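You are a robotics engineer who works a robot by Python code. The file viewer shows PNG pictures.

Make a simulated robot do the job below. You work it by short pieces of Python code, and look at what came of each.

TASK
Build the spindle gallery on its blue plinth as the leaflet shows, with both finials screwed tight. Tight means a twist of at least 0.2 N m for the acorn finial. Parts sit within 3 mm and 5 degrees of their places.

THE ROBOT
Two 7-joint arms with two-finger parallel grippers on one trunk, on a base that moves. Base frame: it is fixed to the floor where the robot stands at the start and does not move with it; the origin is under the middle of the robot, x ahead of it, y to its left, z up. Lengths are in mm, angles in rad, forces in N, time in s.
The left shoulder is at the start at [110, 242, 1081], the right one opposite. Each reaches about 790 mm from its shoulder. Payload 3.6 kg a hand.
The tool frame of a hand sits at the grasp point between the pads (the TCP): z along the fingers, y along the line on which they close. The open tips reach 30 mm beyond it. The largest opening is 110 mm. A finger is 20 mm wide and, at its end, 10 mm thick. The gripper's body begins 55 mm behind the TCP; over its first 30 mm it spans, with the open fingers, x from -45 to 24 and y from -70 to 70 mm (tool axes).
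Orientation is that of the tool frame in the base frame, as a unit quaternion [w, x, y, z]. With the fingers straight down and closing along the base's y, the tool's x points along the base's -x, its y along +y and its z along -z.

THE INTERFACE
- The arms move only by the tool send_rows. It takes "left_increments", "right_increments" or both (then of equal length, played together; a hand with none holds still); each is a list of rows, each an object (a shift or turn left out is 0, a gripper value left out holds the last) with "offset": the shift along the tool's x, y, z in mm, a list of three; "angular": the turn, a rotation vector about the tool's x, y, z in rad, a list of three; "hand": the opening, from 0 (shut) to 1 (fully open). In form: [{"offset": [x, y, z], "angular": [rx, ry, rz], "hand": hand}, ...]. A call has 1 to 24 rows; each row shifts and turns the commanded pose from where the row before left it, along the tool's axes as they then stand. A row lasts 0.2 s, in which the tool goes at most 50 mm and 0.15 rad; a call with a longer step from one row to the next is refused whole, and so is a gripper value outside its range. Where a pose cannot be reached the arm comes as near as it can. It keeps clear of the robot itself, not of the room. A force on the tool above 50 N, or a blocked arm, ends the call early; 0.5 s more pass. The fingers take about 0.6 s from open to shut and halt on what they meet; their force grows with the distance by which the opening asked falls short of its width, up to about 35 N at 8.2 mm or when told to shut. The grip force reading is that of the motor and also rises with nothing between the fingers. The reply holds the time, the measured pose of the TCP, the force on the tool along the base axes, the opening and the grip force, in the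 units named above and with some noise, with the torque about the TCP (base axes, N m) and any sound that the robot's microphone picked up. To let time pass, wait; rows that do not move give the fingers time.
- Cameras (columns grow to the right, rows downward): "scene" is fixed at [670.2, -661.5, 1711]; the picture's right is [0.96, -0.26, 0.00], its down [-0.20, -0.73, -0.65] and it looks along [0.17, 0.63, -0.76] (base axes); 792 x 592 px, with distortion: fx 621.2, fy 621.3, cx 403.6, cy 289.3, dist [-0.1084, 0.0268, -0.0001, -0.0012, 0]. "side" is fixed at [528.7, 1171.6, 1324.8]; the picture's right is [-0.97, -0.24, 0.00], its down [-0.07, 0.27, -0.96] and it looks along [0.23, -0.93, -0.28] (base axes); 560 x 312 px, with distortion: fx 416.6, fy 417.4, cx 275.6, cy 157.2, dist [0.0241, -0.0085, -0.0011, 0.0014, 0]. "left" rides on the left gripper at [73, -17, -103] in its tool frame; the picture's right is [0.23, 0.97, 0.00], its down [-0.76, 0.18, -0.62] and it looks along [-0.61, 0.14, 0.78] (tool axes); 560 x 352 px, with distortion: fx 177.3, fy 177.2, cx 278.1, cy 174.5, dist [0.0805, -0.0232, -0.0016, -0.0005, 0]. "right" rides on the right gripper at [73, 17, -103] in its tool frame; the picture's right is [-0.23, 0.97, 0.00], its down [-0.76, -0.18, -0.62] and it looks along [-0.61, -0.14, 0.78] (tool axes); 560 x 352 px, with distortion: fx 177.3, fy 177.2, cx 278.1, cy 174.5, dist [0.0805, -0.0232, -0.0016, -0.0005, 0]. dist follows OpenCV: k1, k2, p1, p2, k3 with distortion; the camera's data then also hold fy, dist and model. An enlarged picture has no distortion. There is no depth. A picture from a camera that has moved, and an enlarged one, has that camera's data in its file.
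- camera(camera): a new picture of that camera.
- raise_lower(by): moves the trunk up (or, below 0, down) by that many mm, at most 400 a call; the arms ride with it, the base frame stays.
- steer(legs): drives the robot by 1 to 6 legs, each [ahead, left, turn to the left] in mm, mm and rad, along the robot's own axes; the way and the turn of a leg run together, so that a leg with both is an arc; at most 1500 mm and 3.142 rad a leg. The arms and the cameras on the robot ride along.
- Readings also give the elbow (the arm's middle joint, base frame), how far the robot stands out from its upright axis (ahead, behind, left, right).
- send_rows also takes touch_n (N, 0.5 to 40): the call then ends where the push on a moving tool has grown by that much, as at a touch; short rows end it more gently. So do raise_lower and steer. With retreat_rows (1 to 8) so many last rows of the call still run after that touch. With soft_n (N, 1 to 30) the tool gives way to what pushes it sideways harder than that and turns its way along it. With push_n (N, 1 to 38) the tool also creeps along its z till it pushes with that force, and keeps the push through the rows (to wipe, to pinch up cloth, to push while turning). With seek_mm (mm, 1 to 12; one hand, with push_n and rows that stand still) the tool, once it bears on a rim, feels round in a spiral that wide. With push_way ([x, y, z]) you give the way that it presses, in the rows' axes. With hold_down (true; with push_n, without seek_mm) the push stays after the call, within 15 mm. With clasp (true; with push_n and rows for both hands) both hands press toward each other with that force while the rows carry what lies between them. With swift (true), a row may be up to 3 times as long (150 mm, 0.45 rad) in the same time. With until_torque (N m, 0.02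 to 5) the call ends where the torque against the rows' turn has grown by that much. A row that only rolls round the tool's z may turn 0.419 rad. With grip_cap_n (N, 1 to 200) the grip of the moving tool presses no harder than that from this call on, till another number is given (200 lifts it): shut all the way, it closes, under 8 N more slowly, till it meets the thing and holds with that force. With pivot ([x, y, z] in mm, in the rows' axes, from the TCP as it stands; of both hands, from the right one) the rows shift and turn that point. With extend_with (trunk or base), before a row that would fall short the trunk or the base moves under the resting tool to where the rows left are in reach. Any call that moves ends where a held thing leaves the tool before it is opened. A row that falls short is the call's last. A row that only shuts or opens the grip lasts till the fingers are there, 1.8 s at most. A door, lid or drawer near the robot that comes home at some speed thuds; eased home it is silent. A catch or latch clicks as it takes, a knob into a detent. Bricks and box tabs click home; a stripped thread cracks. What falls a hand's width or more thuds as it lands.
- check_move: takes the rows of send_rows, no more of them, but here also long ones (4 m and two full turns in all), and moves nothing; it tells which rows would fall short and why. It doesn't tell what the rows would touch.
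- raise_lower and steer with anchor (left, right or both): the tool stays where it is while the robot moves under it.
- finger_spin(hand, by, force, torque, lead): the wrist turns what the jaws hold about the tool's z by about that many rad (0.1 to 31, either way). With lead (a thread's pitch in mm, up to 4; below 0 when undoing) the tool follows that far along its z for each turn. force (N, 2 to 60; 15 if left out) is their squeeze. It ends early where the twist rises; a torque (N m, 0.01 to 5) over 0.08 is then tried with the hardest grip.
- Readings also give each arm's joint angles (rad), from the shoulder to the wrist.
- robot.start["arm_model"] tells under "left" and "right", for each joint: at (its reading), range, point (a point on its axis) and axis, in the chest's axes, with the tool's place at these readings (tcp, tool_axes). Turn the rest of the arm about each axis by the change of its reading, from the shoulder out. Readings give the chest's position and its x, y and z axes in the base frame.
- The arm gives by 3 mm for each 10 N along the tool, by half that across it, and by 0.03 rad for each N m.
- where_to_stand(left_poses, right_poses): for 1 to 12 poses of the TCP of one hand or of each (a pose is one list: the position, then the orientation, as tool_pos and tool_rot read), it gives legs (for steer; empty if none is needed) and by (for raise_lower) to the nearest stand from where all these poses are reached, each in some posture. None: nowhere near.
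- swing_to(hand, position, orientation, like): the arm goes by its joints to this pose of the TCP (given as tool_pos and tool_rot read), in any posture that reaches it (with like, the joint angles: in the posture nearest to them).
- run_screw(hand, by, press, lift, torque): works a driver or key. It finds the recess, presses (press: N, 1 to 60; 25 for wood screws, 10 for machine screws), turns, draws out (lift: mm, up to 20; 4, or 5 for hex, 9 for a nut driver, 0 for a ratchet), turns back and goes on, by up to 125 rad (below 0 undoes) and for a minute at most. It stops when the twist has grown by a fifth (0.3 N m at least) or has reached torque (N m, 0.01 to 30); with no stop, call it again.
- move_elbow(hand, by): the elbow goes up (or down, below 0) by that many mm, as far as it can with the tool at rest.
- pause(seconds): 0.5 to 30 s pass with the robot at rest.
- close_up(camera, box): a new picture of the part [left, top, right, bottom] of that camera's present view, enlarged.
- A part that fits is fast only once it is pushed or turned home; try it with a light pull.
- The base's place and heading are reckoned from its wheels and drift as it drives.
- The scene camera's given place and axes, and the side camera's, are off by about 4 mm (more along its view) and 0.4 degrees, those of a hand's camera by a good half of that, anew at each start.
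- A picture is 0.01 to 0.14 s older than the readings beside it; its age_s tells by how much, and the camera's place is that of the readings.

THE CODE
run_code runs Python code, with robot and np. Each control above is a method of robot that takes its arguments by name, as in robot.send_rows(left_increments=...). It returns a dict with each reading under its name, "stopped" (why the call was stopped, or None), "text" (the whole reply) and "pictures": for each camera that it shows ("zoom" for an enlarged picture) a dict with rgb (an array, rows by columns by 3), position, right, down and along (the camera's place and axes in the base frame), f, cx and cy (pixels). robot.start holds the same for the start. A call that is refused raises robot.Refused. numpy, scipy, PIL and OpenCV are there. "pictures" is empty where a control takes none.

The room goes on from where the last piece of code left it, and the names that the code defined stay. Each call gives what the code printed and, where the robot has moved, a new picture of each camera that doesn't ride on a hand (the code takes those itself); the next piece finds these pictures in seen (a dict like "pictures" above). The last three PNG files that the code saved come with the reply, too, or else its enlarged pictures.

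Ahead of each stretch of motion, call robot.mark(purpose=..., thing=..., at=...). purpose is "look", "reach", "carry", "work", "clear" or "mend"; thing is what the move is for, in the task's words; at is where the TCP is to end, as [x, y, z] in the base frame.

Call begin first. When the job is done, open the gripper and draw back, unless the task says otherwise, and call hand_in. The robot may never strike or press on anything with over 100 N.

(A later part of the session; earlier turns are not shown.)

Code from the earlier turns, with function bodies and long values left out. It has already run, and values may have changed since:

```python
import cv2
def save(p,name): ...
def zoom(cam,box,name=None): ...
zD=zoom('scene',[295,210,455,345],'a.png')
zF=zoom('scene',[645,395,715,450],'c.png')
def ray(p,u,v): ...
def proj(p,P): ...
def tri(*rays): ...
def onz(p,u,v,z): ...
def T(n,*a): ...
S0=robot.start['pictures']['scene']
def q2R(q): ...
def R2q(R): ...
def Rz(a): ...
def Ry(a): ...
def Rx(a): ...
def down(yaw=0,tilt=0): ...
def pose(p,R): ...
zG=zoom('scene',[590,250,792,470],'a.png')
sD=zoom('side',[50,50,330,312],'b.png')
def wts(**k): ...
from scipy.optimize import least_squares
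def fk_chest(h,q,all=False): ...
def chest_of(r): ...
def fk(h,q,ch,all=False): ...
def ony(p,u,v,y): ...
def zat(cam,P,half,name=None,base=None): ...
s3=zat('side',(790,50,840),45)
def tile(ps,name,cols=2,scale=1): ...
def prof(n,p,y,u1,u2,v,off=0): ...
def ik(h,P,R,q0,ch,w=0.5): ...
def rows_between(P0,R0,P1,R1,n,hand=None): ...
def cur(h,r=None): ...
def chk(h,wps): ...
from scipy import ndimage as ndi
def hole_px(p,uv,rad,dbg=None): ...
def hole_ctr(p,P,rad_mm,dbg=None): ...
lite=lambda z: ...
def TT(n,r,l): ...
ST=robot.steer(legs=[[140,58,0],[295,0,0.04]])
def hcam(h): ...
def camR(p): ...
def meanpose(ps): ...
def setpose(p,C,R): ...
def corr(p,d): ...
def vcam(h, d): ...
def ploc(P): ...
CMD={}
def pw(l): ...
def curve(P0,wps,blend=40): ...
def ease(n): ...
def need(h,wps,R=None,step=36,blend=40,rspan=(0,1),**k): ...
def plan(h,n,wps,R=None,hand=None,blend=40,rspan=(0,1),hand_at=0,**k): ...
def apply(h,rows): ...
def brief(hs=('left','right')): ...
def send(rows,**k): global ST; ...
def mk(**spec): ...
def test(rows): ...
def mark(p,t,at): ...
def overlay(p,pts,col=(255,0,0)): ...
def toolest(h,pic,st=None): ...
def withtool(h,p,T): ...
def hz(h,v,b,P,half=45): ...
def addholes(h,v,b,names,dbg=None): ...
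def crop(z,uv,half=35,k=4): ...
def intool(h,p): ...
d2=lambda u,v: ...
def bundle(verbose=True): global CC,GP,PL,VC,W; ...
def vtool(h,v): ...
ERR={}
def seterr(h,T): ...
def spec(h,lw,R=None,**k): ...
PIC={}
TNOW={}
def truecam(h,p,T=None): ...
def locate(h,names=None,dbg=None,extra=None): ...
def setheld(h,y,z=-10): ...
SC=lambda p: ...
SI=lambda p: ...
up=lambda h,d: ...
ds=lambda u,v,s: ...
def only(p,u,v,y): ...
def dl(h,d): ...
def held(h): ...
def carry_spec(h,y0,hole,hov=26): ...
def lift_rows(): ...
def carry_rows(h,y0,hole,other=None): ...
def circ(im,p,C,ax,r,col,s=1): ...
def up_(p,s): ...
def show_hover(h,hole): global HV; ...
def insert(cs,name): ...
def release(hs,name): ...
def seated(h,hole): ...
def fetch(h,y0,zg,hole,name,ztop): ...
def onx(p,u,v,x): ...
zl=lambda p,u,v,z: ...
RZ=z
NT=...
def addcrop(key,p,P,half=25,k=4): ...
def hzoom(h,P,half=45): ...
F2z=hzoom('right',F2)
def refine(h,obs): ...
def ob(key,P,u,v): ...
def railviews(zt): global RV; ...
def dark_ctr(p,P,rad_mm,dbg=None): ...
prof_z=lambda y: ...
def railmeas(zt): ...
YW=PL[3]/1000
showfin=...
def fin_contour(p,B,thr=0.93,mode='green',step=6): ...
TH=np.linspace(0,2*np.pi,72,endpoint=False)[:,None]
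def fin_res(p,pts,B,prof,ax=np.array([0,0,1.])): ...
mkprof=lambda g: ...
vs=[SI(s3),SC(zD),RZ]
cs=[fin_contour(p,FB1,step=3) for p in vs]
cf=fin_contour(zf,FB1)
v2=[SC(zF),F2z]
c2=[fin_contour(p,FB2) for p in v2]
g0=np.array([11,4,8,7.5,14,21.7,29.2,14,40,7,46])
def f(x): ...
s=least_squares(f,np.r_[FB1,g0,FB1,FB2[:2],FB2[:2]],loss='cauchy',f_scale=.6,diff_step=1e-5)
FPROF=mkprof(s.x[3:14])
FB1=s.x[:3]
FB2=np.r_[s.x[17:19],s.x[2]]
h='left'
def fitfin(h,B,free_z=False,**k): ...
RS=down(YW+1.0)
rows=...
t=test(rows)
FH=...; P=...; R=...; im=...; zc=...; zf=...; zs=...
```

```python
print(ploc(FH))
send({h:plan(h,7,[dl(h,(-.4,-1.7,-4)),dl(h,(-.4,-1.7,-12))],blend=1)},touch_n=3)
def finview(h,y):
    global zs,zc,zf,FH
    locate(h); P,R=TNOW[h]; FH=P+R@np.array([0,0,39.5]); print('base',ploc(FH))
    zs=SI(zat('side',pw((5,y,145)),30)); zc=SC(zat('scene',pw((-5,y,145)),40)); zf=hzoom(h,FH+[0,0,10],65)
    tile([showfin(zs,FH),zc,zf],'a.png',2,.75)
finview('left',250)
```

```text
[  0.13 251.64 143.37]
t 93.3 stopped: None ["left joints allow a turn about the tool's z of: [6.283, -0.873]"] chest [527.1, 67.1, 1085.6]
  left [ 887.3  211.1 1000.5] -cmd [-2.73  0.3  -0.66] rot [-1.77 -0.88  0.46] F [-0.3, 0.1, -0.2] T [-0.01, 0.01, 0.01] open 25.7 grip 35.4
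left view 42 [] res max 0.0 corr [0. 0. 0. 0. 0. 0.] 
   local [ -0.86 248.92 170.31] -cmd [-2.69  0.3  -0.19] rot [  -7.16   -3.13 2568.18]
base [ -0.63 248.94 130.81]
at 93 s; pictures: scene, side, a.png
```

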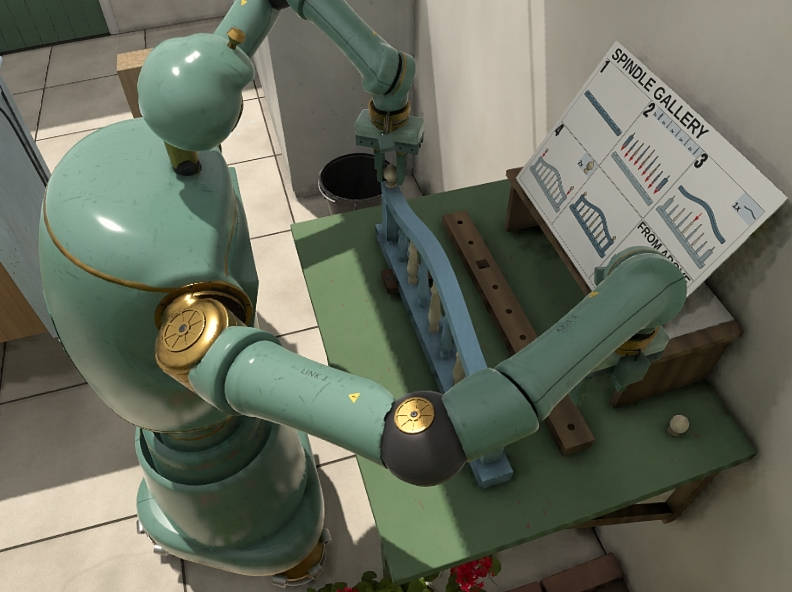

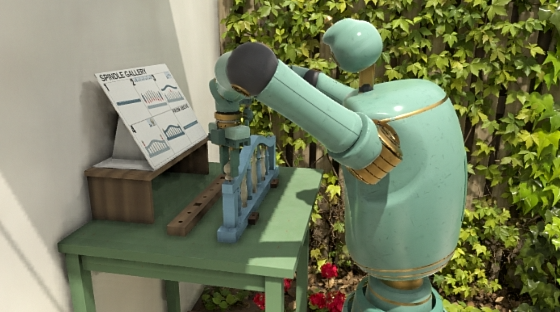

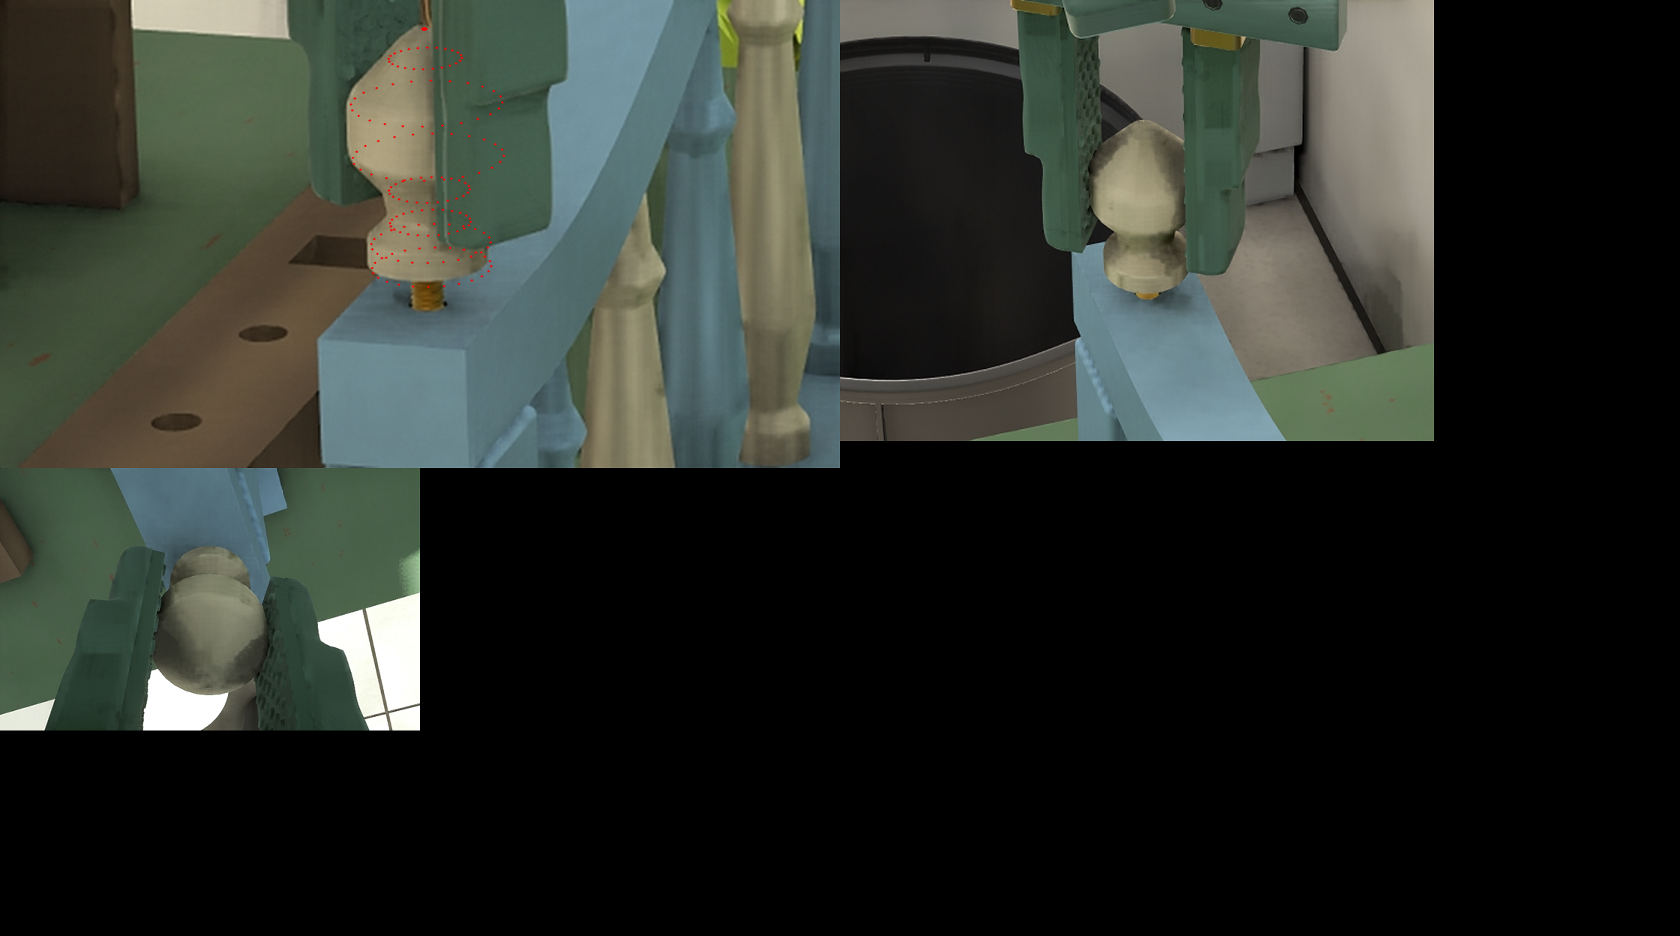

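```python
send({h:[{'offset':[0,0,1.0]} for i in range(9)]},touch_n=3); finview('left',250)
```

```text
t 95.0 stopped: stopped in row 6 (left hand): the force on the tool changed by as much as was asked; the commanded pose now lies on the row's line, as far along as the tool got ["left joints allow a turn about the tool's z of: [6.283, -0.873]", "stopped in row 6 (left hand): the force on the tool changed by as much as was asked; the commanded pose now lies on the row's line, as far along as the tool got"] chest [527.2, 67.0, 1085.6]
  left [888.3 211.1 997.4] -cmd [-1.76  0.28  5.24] rot [-0.78 -2.62  0.46] F [0.3, -0.1, -0.5] T [0.01, 0.05, -0.01] open 25.7 grip 35.4
left view 43 [] res max 0.0 corr [0. 0. 0. 0. 0. 0.] 
   local [  0.04 249.44 166.54] -cmd [-1.83  0.84  5.04] rot [  -8.92   -3.62 2568.38]
base [  0.33 249.45 127.04]
at 95 s; pictures: scene, side, a.png
```

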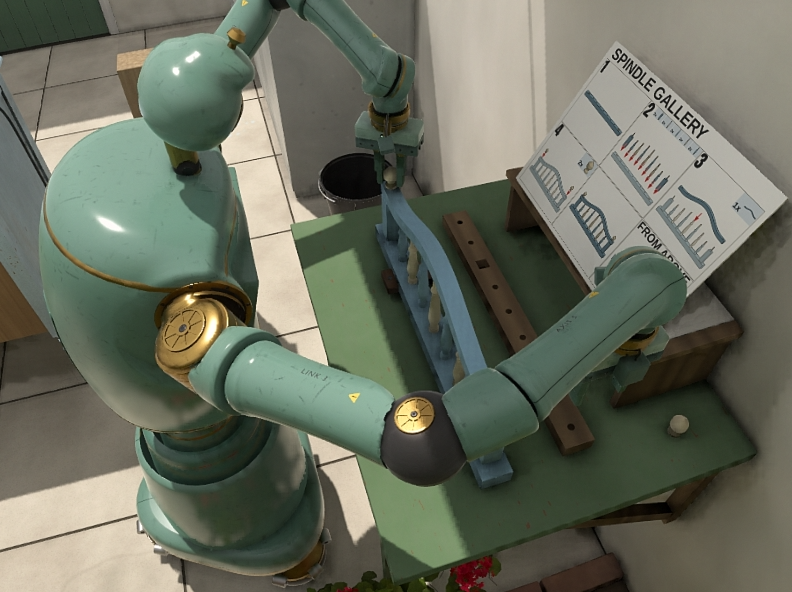

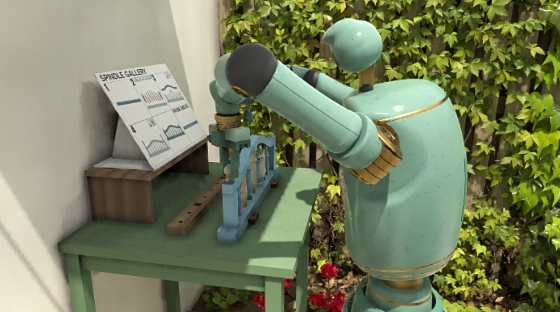

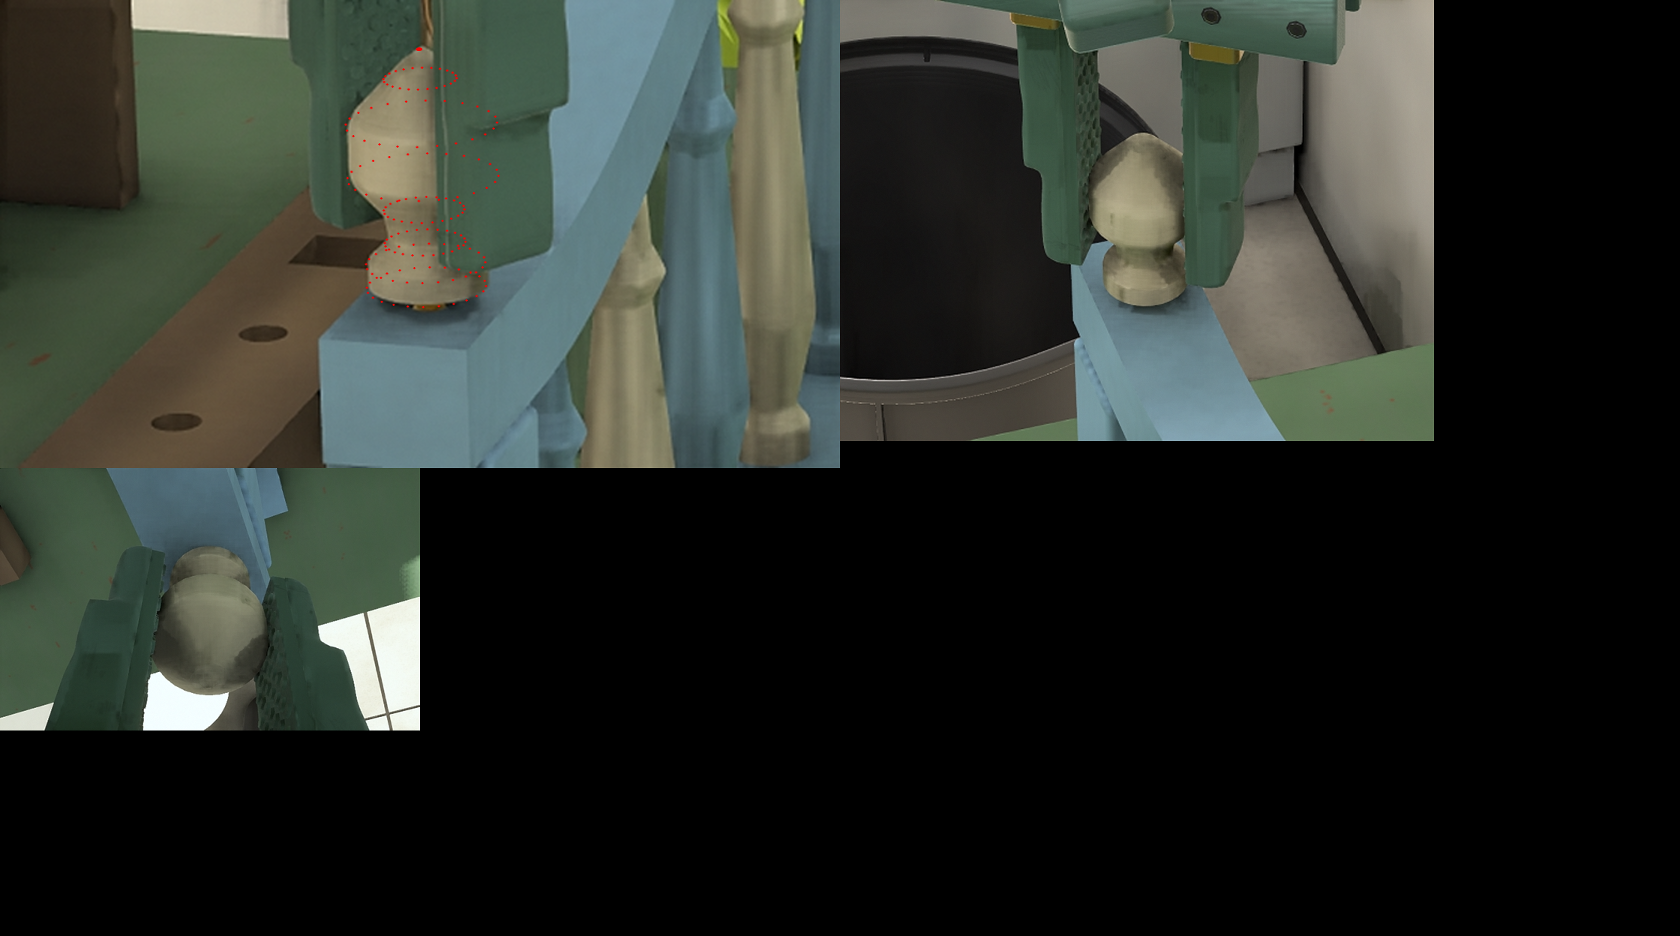

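```python
def resync(h,T=None,rot=False):
    P,R=T or cur(h); CMD[h][0]=P-ERR[h][0]
    if rot: CMD[h][1]=R
CMD[h][0][2]=TNOW[h][0][2]-.3
mark('work','near acorn finial',pw((0,250,164)))
send({h:[{}]+[{'angular':[0,0,a]} for a in [.2]+[.4]*14+[.25]]},push_n=4,until_torque=.15); finview('left',250)
```

```text
t 98.8 stopped: None ["left joints allow a turn about the tool's z of: [0.524, -6.283]"] chest [527.1, 67.0, 1085.6]
  left [888.3 212.4 996.1] -cmd [-1.76  1.58 -0.8 ] rot [-0.06 -2.43 -5.7 ] F [0.7, -0.1, 1.2] T [0.04, -0.05, 0.0] open 25.7 grip 34.6
left view 44 [] res max 0.0 corr [0. 0. 0. 0. 0. 0.] 
   local [  0.01 249.3  166.1 ] -cmd [-1.87  0.7  -0.14] rot [  -9.28   -3.77 2796.46]
base [  0.28 249.35 126.6 ]
at 99 s; pictures: scene, side, a.png
```

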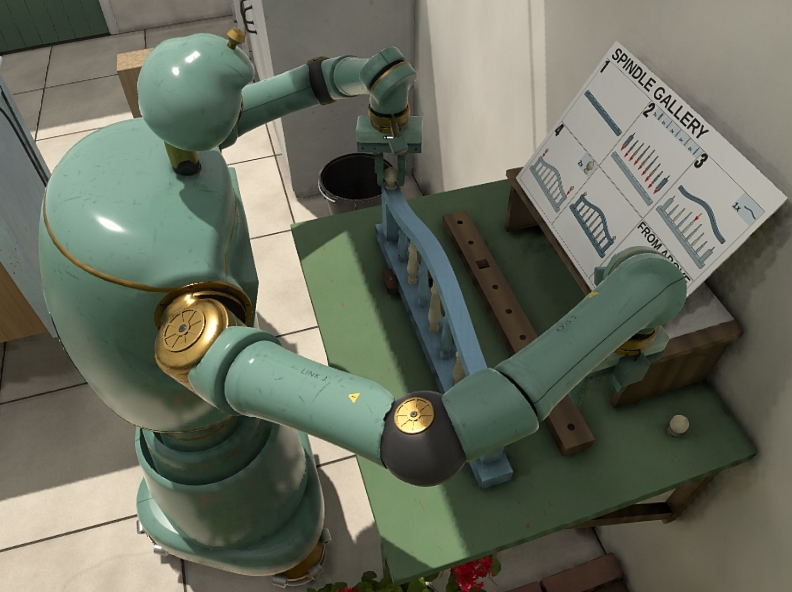

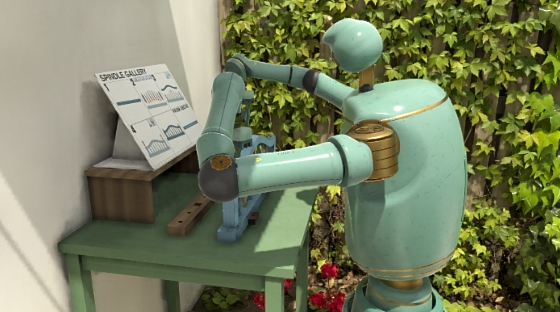

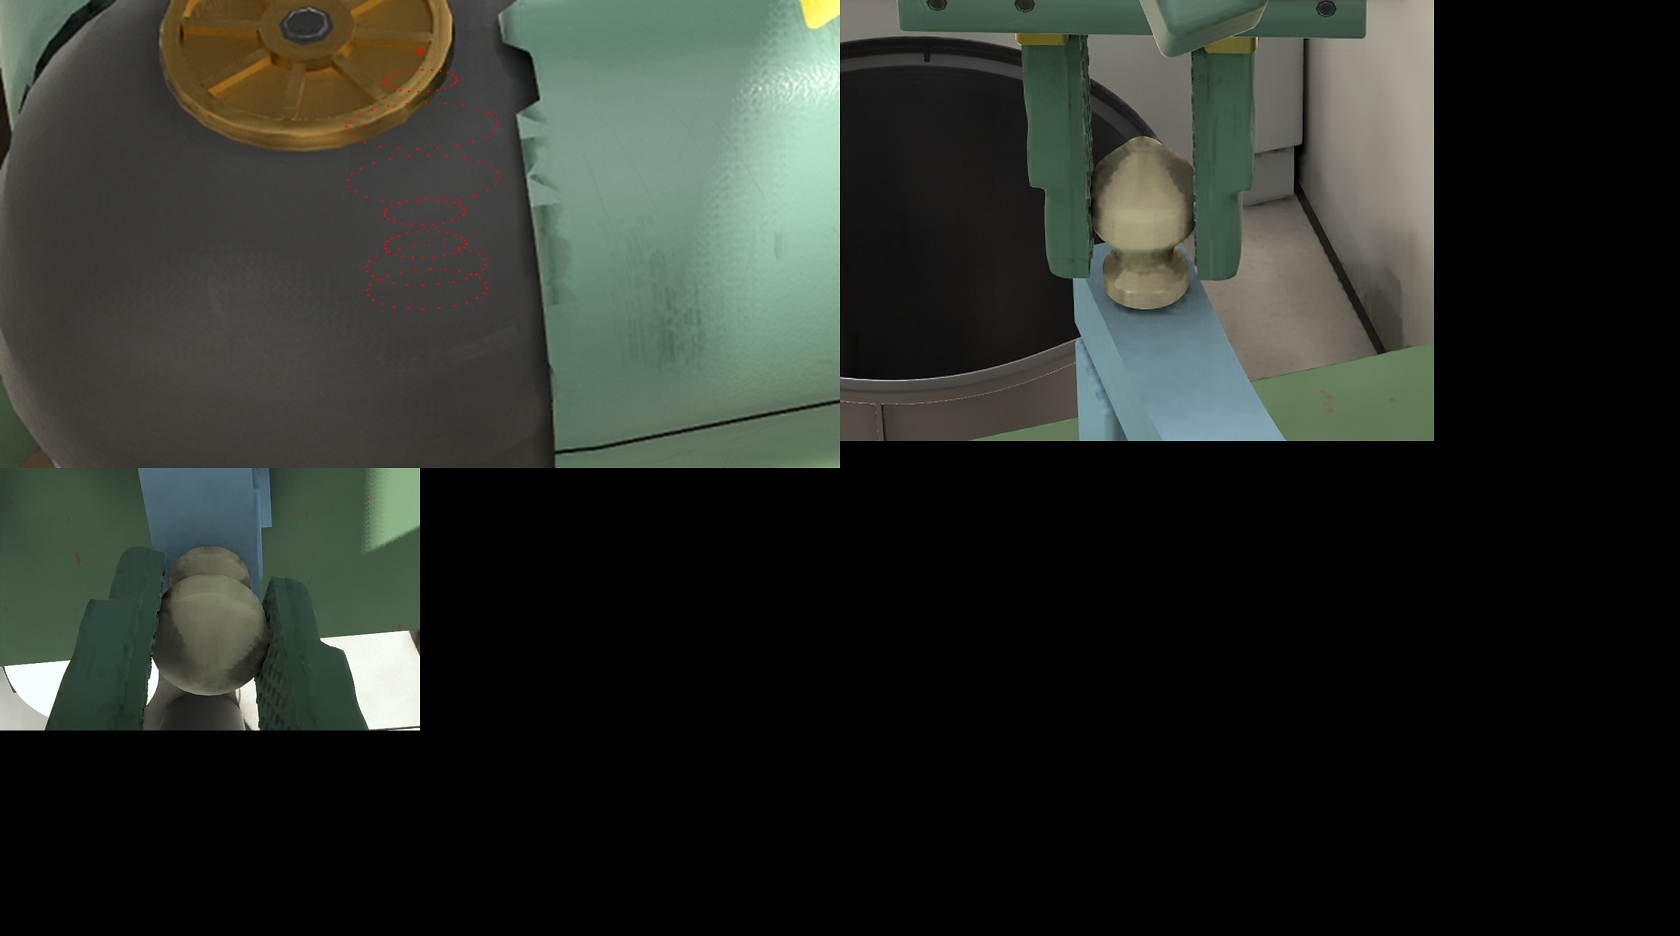

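```python
ST=robot.finger_spin(hand='left',by=22,force=20,torque=0.3,lead=1.25); print(ST['text']); finview('left',250)
```

```text
time_s: 154.6
left_tool_pos: [889.5, 212.6, 994.6]
left_tool_rot: [0.003, 0.984, 0.178, -0.004]
left_force: [0.4, -0.4, 0.1]
left_mean force: [-0.55, -0.35, -0.34]
left_torque: [0.01, 0.03, 0.01]
left_opening: 40.7
left_grasp_force: 0.0
left_joint angles: [2.204, 0.637, -1.674, 1.969, 2.517, -1.901, -0.895]
left_elbow: [781.5, 481.0, 1179.4]
right_tool_pos: [1040.3, -312.4, 1014.8]
right_tool_rot: [0.001, 0.692, 0.722, 0.0]
right_force: [-1.1, -0.3, 0.0]
right_mean force: [0.01, -0.25, -0.25]
right_torque: [-0.02, 0.02, -0.02]
right_opening: 55.7
right_grasp_force: 0.1
right_joint angles: [2.183, 0.906, -1.744, 1.265, -2.152, 2.166, -1.976]
right_elbow: [767.0, -393.7, 1149.7]
trunk travel left (down, up): [-198.0, 565.0]
robot x, y, heading: [438.4, 59.2, 0.036]
stands out: [646.0, 328.0, 467.0, 536.0]
chest position: [527.1, 67.1, 1085.7]
chest axes: [[0.9666, 0.0353, -0.2537], [-0.0364, 0.9993, 0.0], [0.2535, 0.0092, 0.9673]]
fingers rolled: 19.268
strokes: 10
stopped: the twist at the wrist rose to the torque asked for
left view 45 [] res max 0.0 corr [0. 0. 0. 0. 0. 0.] 
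   local [  1.78 250.17 164.44] -cmd [-0.13  1.64 -1.8 ] rot [   -9.4      1.77 -1252.41]
base [  1.51 249.94 124.94]
at 155 s; pictures: scene, side, a.png
```

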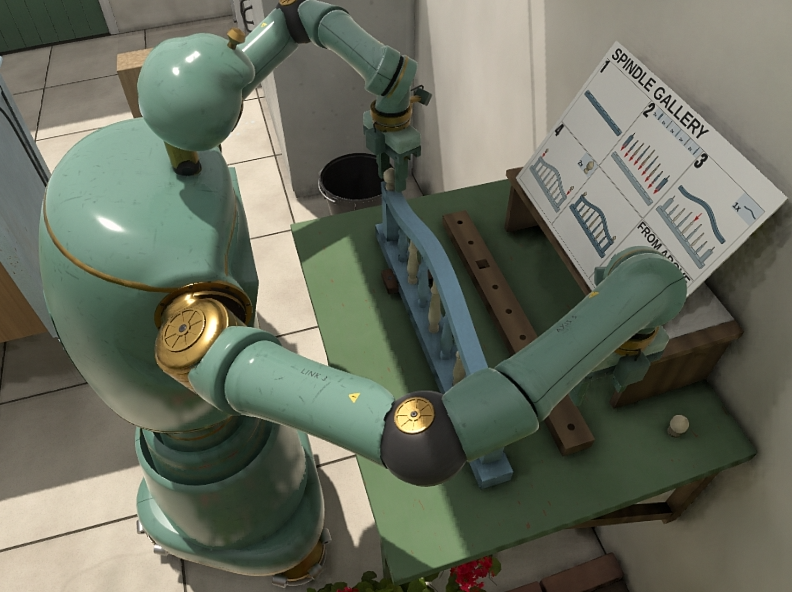

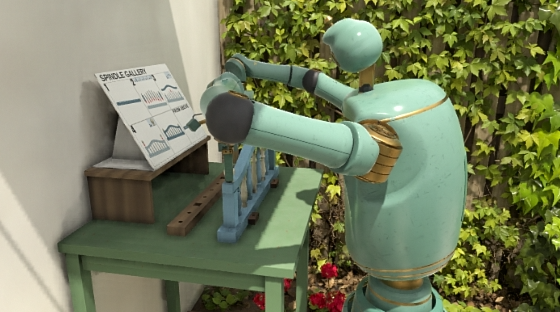

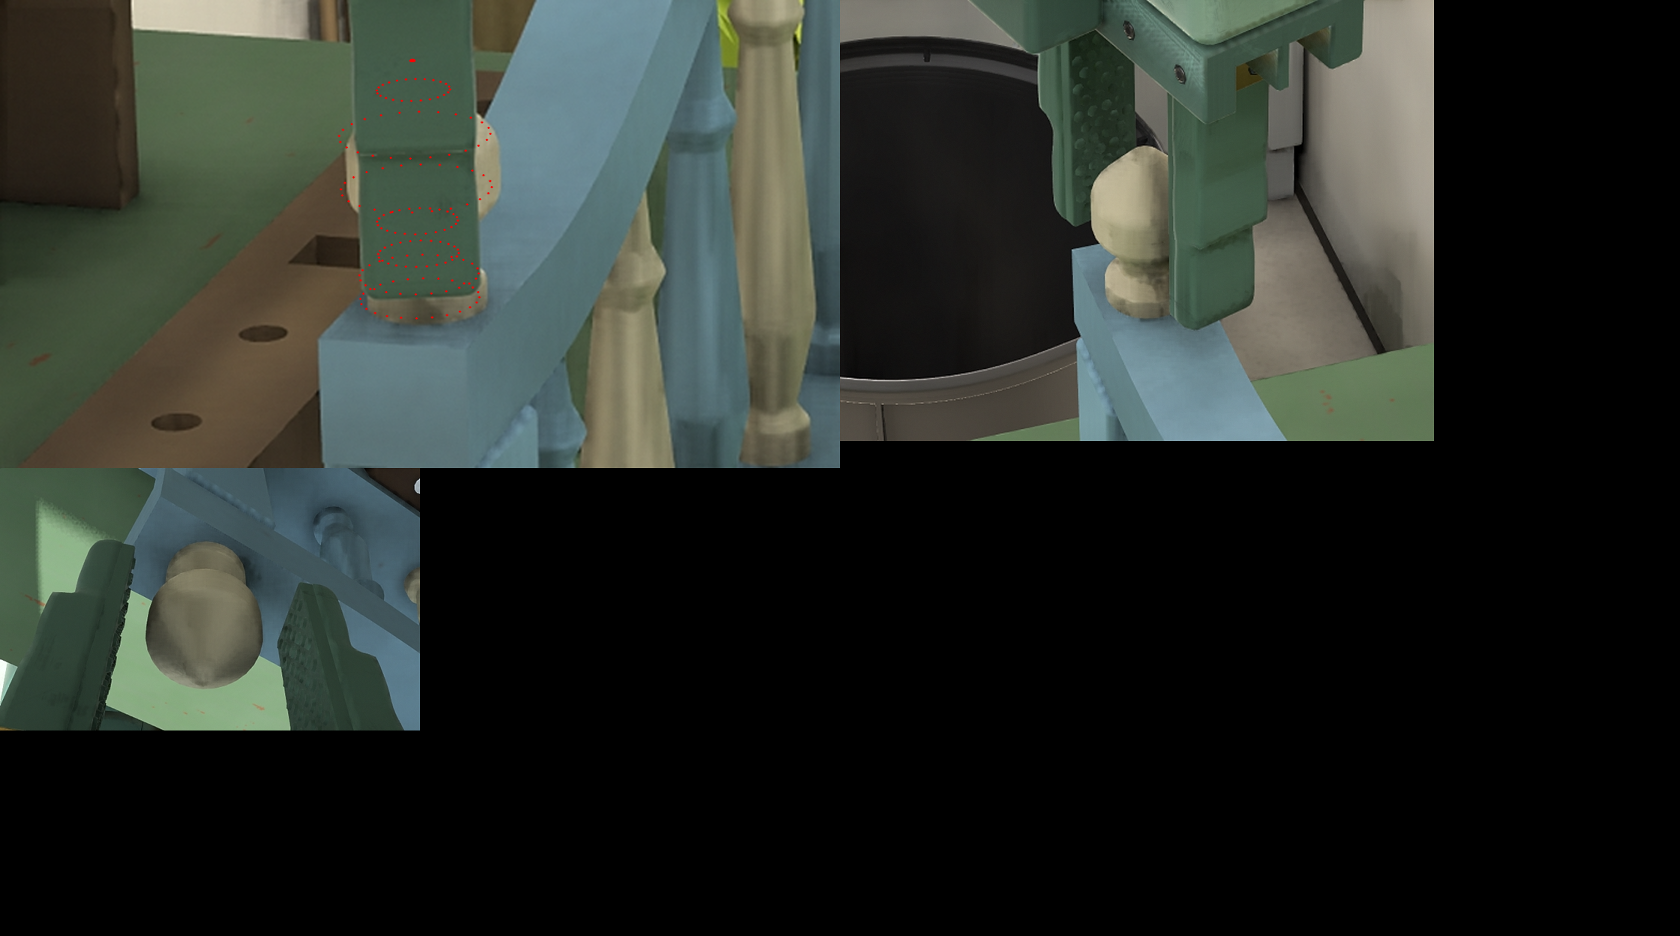

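```python
resync('left',TNOW['left'],rot=True)
rows=mk(left=spec('left',[(1.6,250.2,225),(-20,290,260)],blend=[18],step=36)); t=test(rows); print(t)
if t.startswith('every'):
    mark('clear','near acorn finial',pw((-20,290,260))); send(rows)
zb=SC(zoom('scene',[120,380,420,592],'a.png')); zt=SI(zoom('side',[270,150,470,312])); tile([zt],'b.png',1,2)
for yaw in (-1.57,-1.2,-0.8):
    print(yaw,wts(right_poses=[pose(FB2+[0,0,40],down(YW+yaw)),pose(FB2+[-30,-10,150],down(YW+yaw))]))
print(ploc(FB2),'riser top',zl(SC(zG),279,297,120),zl(SC(zG),575,214,120),'foot',zl(SC(zG),222,411,-30),zl(SC(zG),473,340,-30),'leaf',zl(SC(zG),270,260,122),ploc(tri(ray(SC(S0),787,198),ray(SI(sD),208,16))[0]),ploc(tri(ray(SC(zG),279,297),ray(SI(sD),261,103))[0]))
```

```text
every row is in reach
t 156.1 stopped: None ["left joints allow a turn about the tool's z of: [2.094, -4.189]"] chest [527.1, 67.1, 1085.6]
  left [ 866.4  251.5 1092.1] -cmd [-2.44 -0.21  1.94] rot [-0.81 -1.66  0.97] F [0.2, 0.2, -0.2] T [0.02, 0.04, 0.0] open 40.7 grip 0.0
-1.57 legs: [[75.0, 0.0, 0.0], [0.0, 0.0, 0.524]] | by: 0.0 (0.4s)
-1.2 legs: [[75.0, 0.0, 0.0], [0.0, 0.0, 0.524]] | by: 0.0 (0.4s)
-0.8 legs: [[75.0, 0.0, 0.0], [0.0, 0.0, 0.524]] | by: 0.0 (0.4s)
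[ 316.16 -300.51  -29.93] riser top [ 229.18 -237.24  120.  ] [ 429.82 -238.61  120.  ] foot [ 241.46 -228.3   -30.  ] [ 430.29 -231.47  -30.  ] leaf [ 236.81 -214.03  122.  ] [ 379.94 -216.3   386.13] [ 229.66 -236.18  116.65]
at 156 s; pictures: scene, side, a.png, b.png
```

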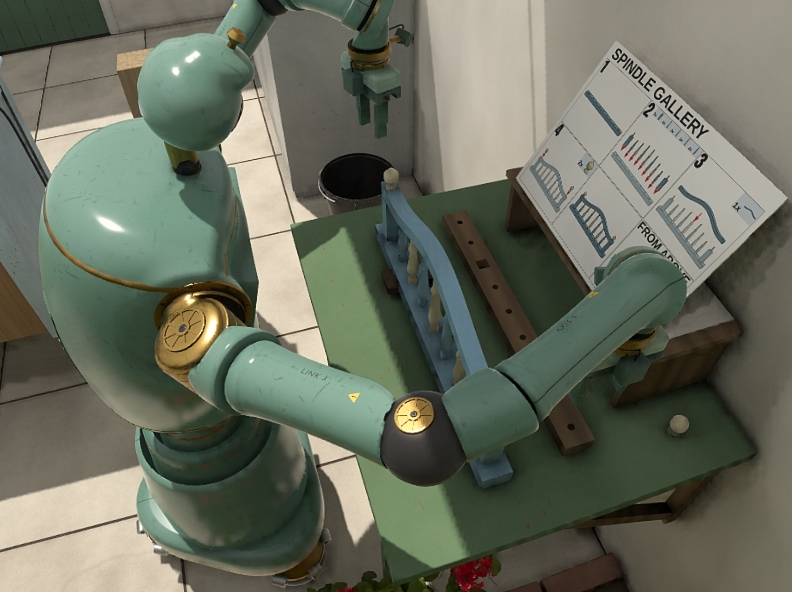

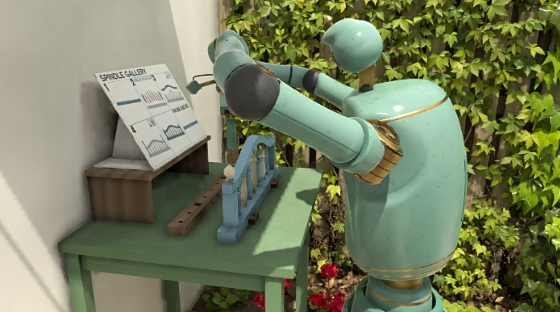

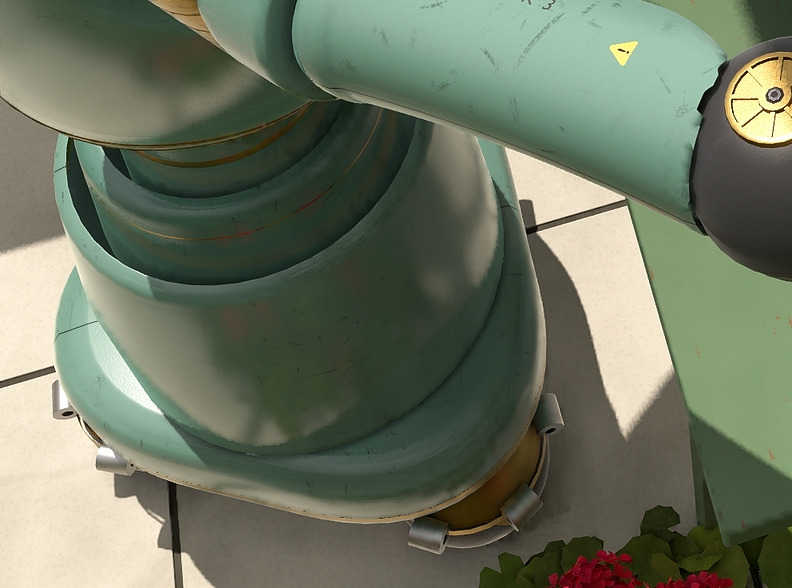

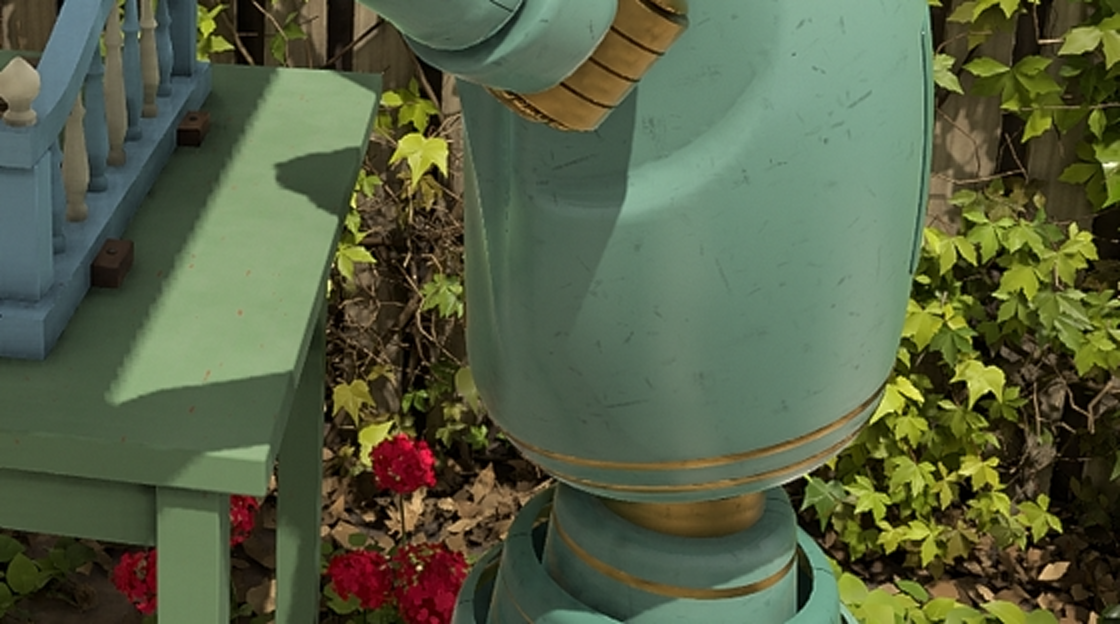

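```python
ch=chest_of(ST); ims=[]
for h_ in ('right','left'):
    P,R,pts=fk(h_,ST[h_+'_joint angles'],ch,True); wc=pts[5]
    for cam,C_,hf,s_ in (('scene',SC,90,1),('side',SI,55,1.41)):
        z=C_(zat(cam,wc-[0,0,30],hf)); im=up_(z,s_)
        for r_ in (50,75): circ(im,z,wc,(wc-z['position'])/np.linalg.norm(wc-z['position']),r_,(255,0,0),s_)
        circ(im,z,wc,[0,0,1],75,(255,255,0),s_); circ(im,z,wc-[0,0,83],[0,0,1],60,(0,255,255),s_); ims.append(im)
tile(ims,'a.png',2)
bx,by,bh=ST['robot x, y, heading']
for u,v in [(462,100),(466,230),(467,330),(485,400),(905,330)]:
    o,d=ray(zt,*d2(u,v)); t_=((np.array([bx,by])-o[:2])@d[:2])/(d[:2]@d[:2]); X=o+t_*d; print('belly',X,np.hypot(X[0]-bx,X[1]-by))
for u,v in [(563,430),(545,500),(500,540),(445,553),(53,412)]:
    print('wheel',[(round(np.hypot(*(onz(zb,u,v,z_)[:2]-[bx,by]))),round(np.degrees(np.arctan2(*(onz(zb,u,v,z_)[:2]-[bx,by])[::-1])-bh))) for z_ in (50,100)])
def ch_at(x,y,th):
    Rr=Rz(th-bh); return np.array([x,y,0])+Rr@(ch[0]-[bx,by,0]),Rr@ch[1]
for st in [(480,40,.56),(475,35,.6),(490,50,.56)]:
    c=ch_at(*st); q=np.array(ST['right_joint angles']); q[6]+=3.14
    for p,yw in [(FB2+[-20,-10,150],1.57),(FB2+[0,0,40],1.57),(pw((0,-250,183)),-2.6),(pw((0,-250,165)),-1.57)]:
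        q,e=ik('right',p,down(YW+yw),q,c); print(st,q,round(e,1),ploc(fk('right',q,c,True)[2][3]))
```

```text
belly [606.39  70.65 946.22] 168.37943087938334
belly [598.82  69.02 845.98] 160.72131941806379
belly [594.24  68.09 765.47] 156.09616998929422
belly [578.22  65.12 707.72] 139.94277641058787
belly [298.77  89.23 812.43] 142.8261654574782
wheel [(241, -39), (252, -42)]
wheel [(262, -54), (276, -55)]
wheel [(257, -66), (272, -67)]
wheel [(236, -77), (252, -77)]
wheel [(313, 175), (296, -181)]
(480, 40, 0.56) [ 2.21  1.43 -1.82  0.94 -2.33  2.12  0.87] 0.0 [   9.93 -287.05  271.17]
(480, 40, 0.56) [ 1.81  1.33 -1.78  0.8  -1.93  1.69  1.04] 0.0 [  32.1  -265.14  242.62]
(480, 40, 0.56) [ 1.5   2.43 -1.01  2.28 -1.84  2.04 -0.77] 0.0 [-268.36 -352.22  336.52]
(480, 40, 0.56) [ 1.45  2.46 -1.07  2.3  -1.8   1.9  -1.74] 0.0 [-272.06 -348.49  345.78]
(475, 35, 0.6) [ 2.23  1.47 -1.81  0.93 -2.38  2.14  0.84] 0.0 [  10.75 -283.48  267.55]
(475, 35, 0.6) [ 1.82  1.38 -1.79  0.79 -1.92  1.69  1.03] 0.0 [  32.6  -261.62  242.89]
(475, 35, 0.6) [ 1.49  2.48 -1.03  2.27 -1.83  2.02 -0.78] 0.0 [-270.92 -346.59  340.21]
(475, 35, 0.6) [ 1.45  2.51 -1.09  2.3  -1.79  1.89 -1.75] 0.0 [-274.06 -343.02  348.85]
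(490, 50, 0.56) [ 2.22  1.47 -1.8   0.98 -2.37  2.14  0.85] 0.0 [  10.57 -286.46  267.04]
(490, 50, 0.56) [ 1.83  1.38 -1.8   0.86 -1.93  1.68  1.05] 0.0 [  32.13 -266.78  244.13]
(490, 50, 0.56) [ 1.5   2.48 -1.03  2.28 -1.83  2.02 -0.81] 0.0 [-273.83 -337.73  339.51]
(490, 50, 0.56) [ 1.46  2.51 -1.09  2.31 -1.79  1.89 -1.79] 0.0 [-276.94 -333.99  348.22]
at 156 s; pictures: a.png
```

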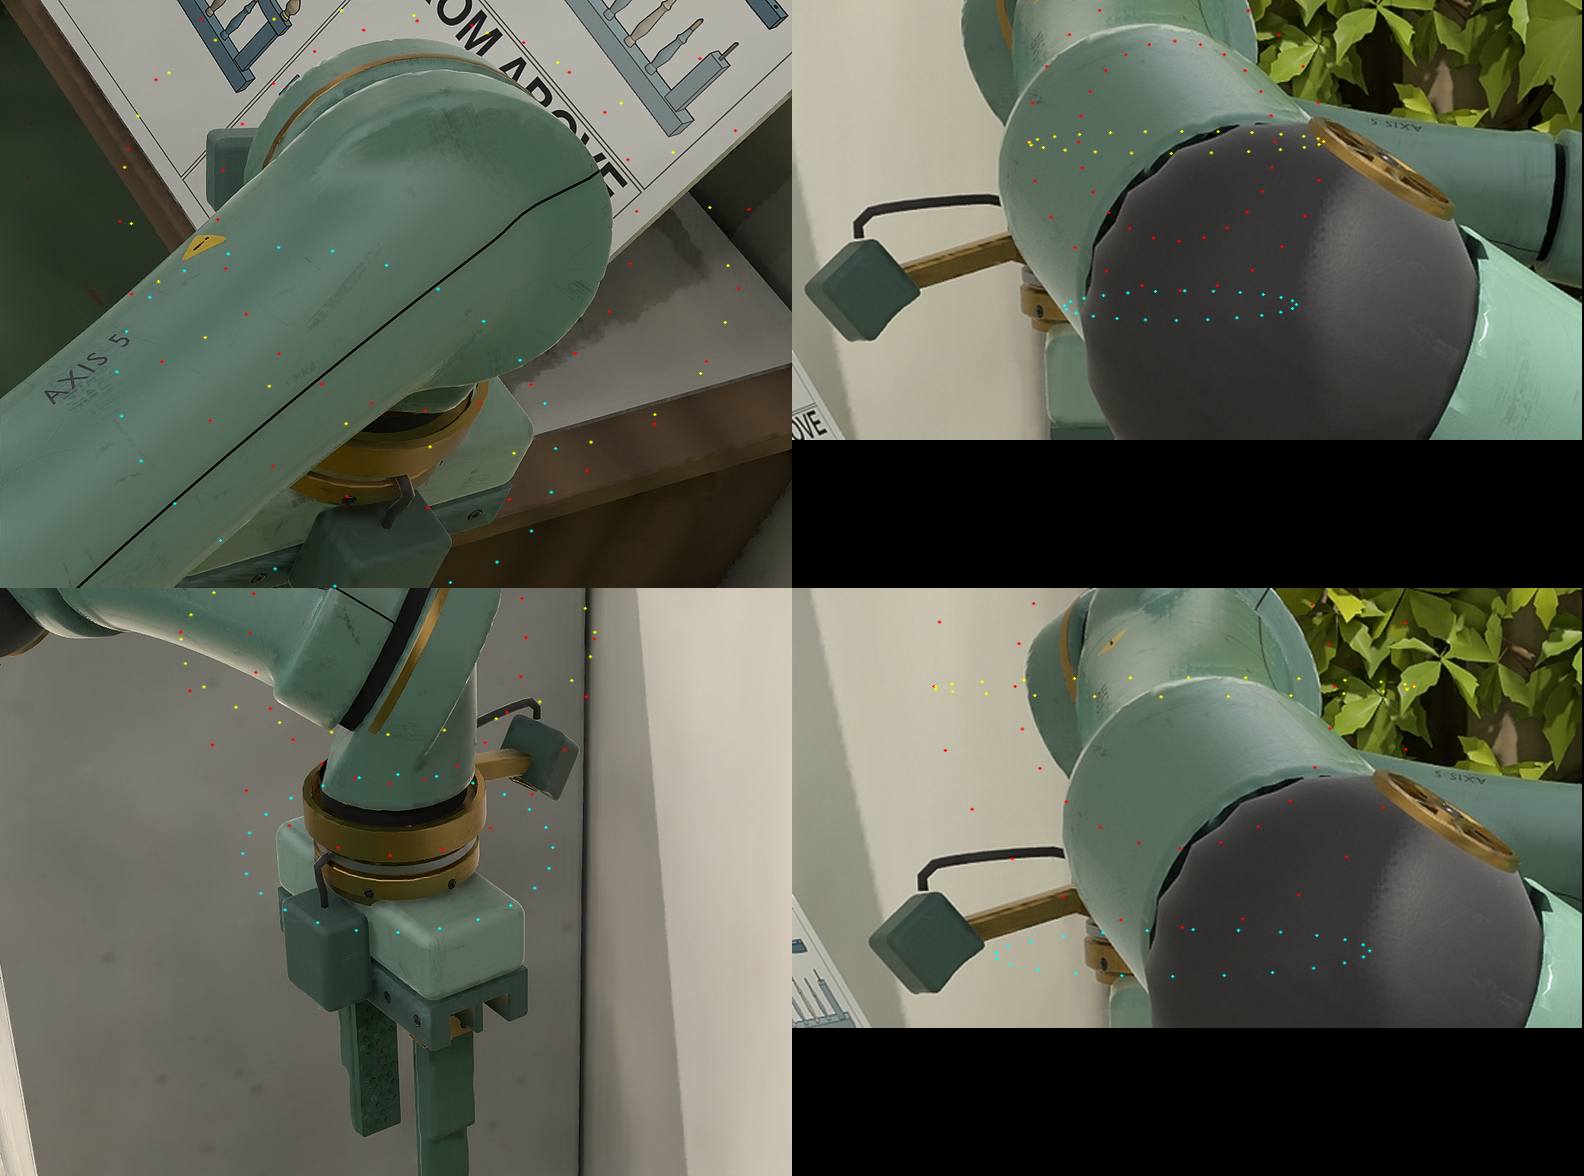

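```python
mark('reach','far acorn finial',FB2+[0,0,40])
ST=robot.steer(legs=[[63,-25.8,0.284]],anchor='right'); print(ST['text']); brief(['right'])
locate('right'); h='right'; dbg=[]
P=pw((145,-247.9,-4)); z=hzoom('right',P); r=dark_ctr(z,P,14,dbg); print(None if r is None else r[1]-P)
zf,FH=fitfin('right',FB2); print(FH-FB2)
crops=[]; addcrop(('right','R'),hzoom('right',pw(NT['R'])),pw(NT['R']),50,3)
tile([overlay(truecam(h,PIC[h]),[P,pw(NT['R']),FB2+[0,0,46]]),showfin(zf,FH,s=1),crops[0]],'a.png',2,1.4)
```

```text
time_s: 159.5
left_tool_pos: [861.7, 353.9, 1089.9]
left_tool_rot: [0.002, 0.948, 0.317, -0.003]
left_force: [-0.1, 0.1, 0.3]
left_torque: [0.02, -0.02, 0.0]
left_opening: 40.7
left_grasp_force: 0.0
left_joint angles: [2.457, 0.733, -1.672, 1.93, 2.852, -2.107, -0.887]
left_elbow: [663.0, 558.8, 1225.0]
right_tool_pos: [1041.4, -308.7, 1014.6]
right_tool_rot: [0.002, 0.688, 0.725, 0.001]
right_force: [-1.0, -1.5, 0.8]
right_torque: [-0.02, -0.01, 0.02]
right_opening: 55.7
right_grasp_force: 0.0
right_joint angles: [2.454, 1.587, -1.782, 1.834, -2.529, 2.595, -2.089]
right_elbow: [805.3, -430.2, 1088.2]
trunk travel left (down, up): [-199.0, 565.0]
robot x, y, heading: [503.0, 54.0, 0.332]
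stands out: [529.0, 310.0, 493.0, 616.0]
chest position: [589.2, 79.9, 1084.7]
chest axes: [[0.9164, 0.3099, -0.2535], [-0.3203, 0.9473, 0.0001], [0.2402, 0.0811, 0.9673]]
t 159.5 stopped: None [] chest [589.2, 79.9, 1084.7]
  right [1041.4 -308.7 1014.6] -cmd [0.59 3.68 0.34] rot [-1.36 -2.5   9.96] F [-1.0, -1.5, 0.8] T [-0.02, -0.01, 0.02] open 55.7 grip 0.0
right view 46 [] res max 0.0 corr [0. 0. 0. 0. 0. 0.] 
   local [ 132.81 -275.97  183.35] -cmd [ 0.35  4.14 -0.25] rot [-0.64 -4.64 13.48]
[1.4  1.52 0.  ]
fit 0.3491945453042291 band in tool [-24.91 183.45 188.33] base in tool [-24.88 183.33 214.33]
[ 1.21  2.01 -0.18]
at 159 s; pictures: scene, side, a.png
```

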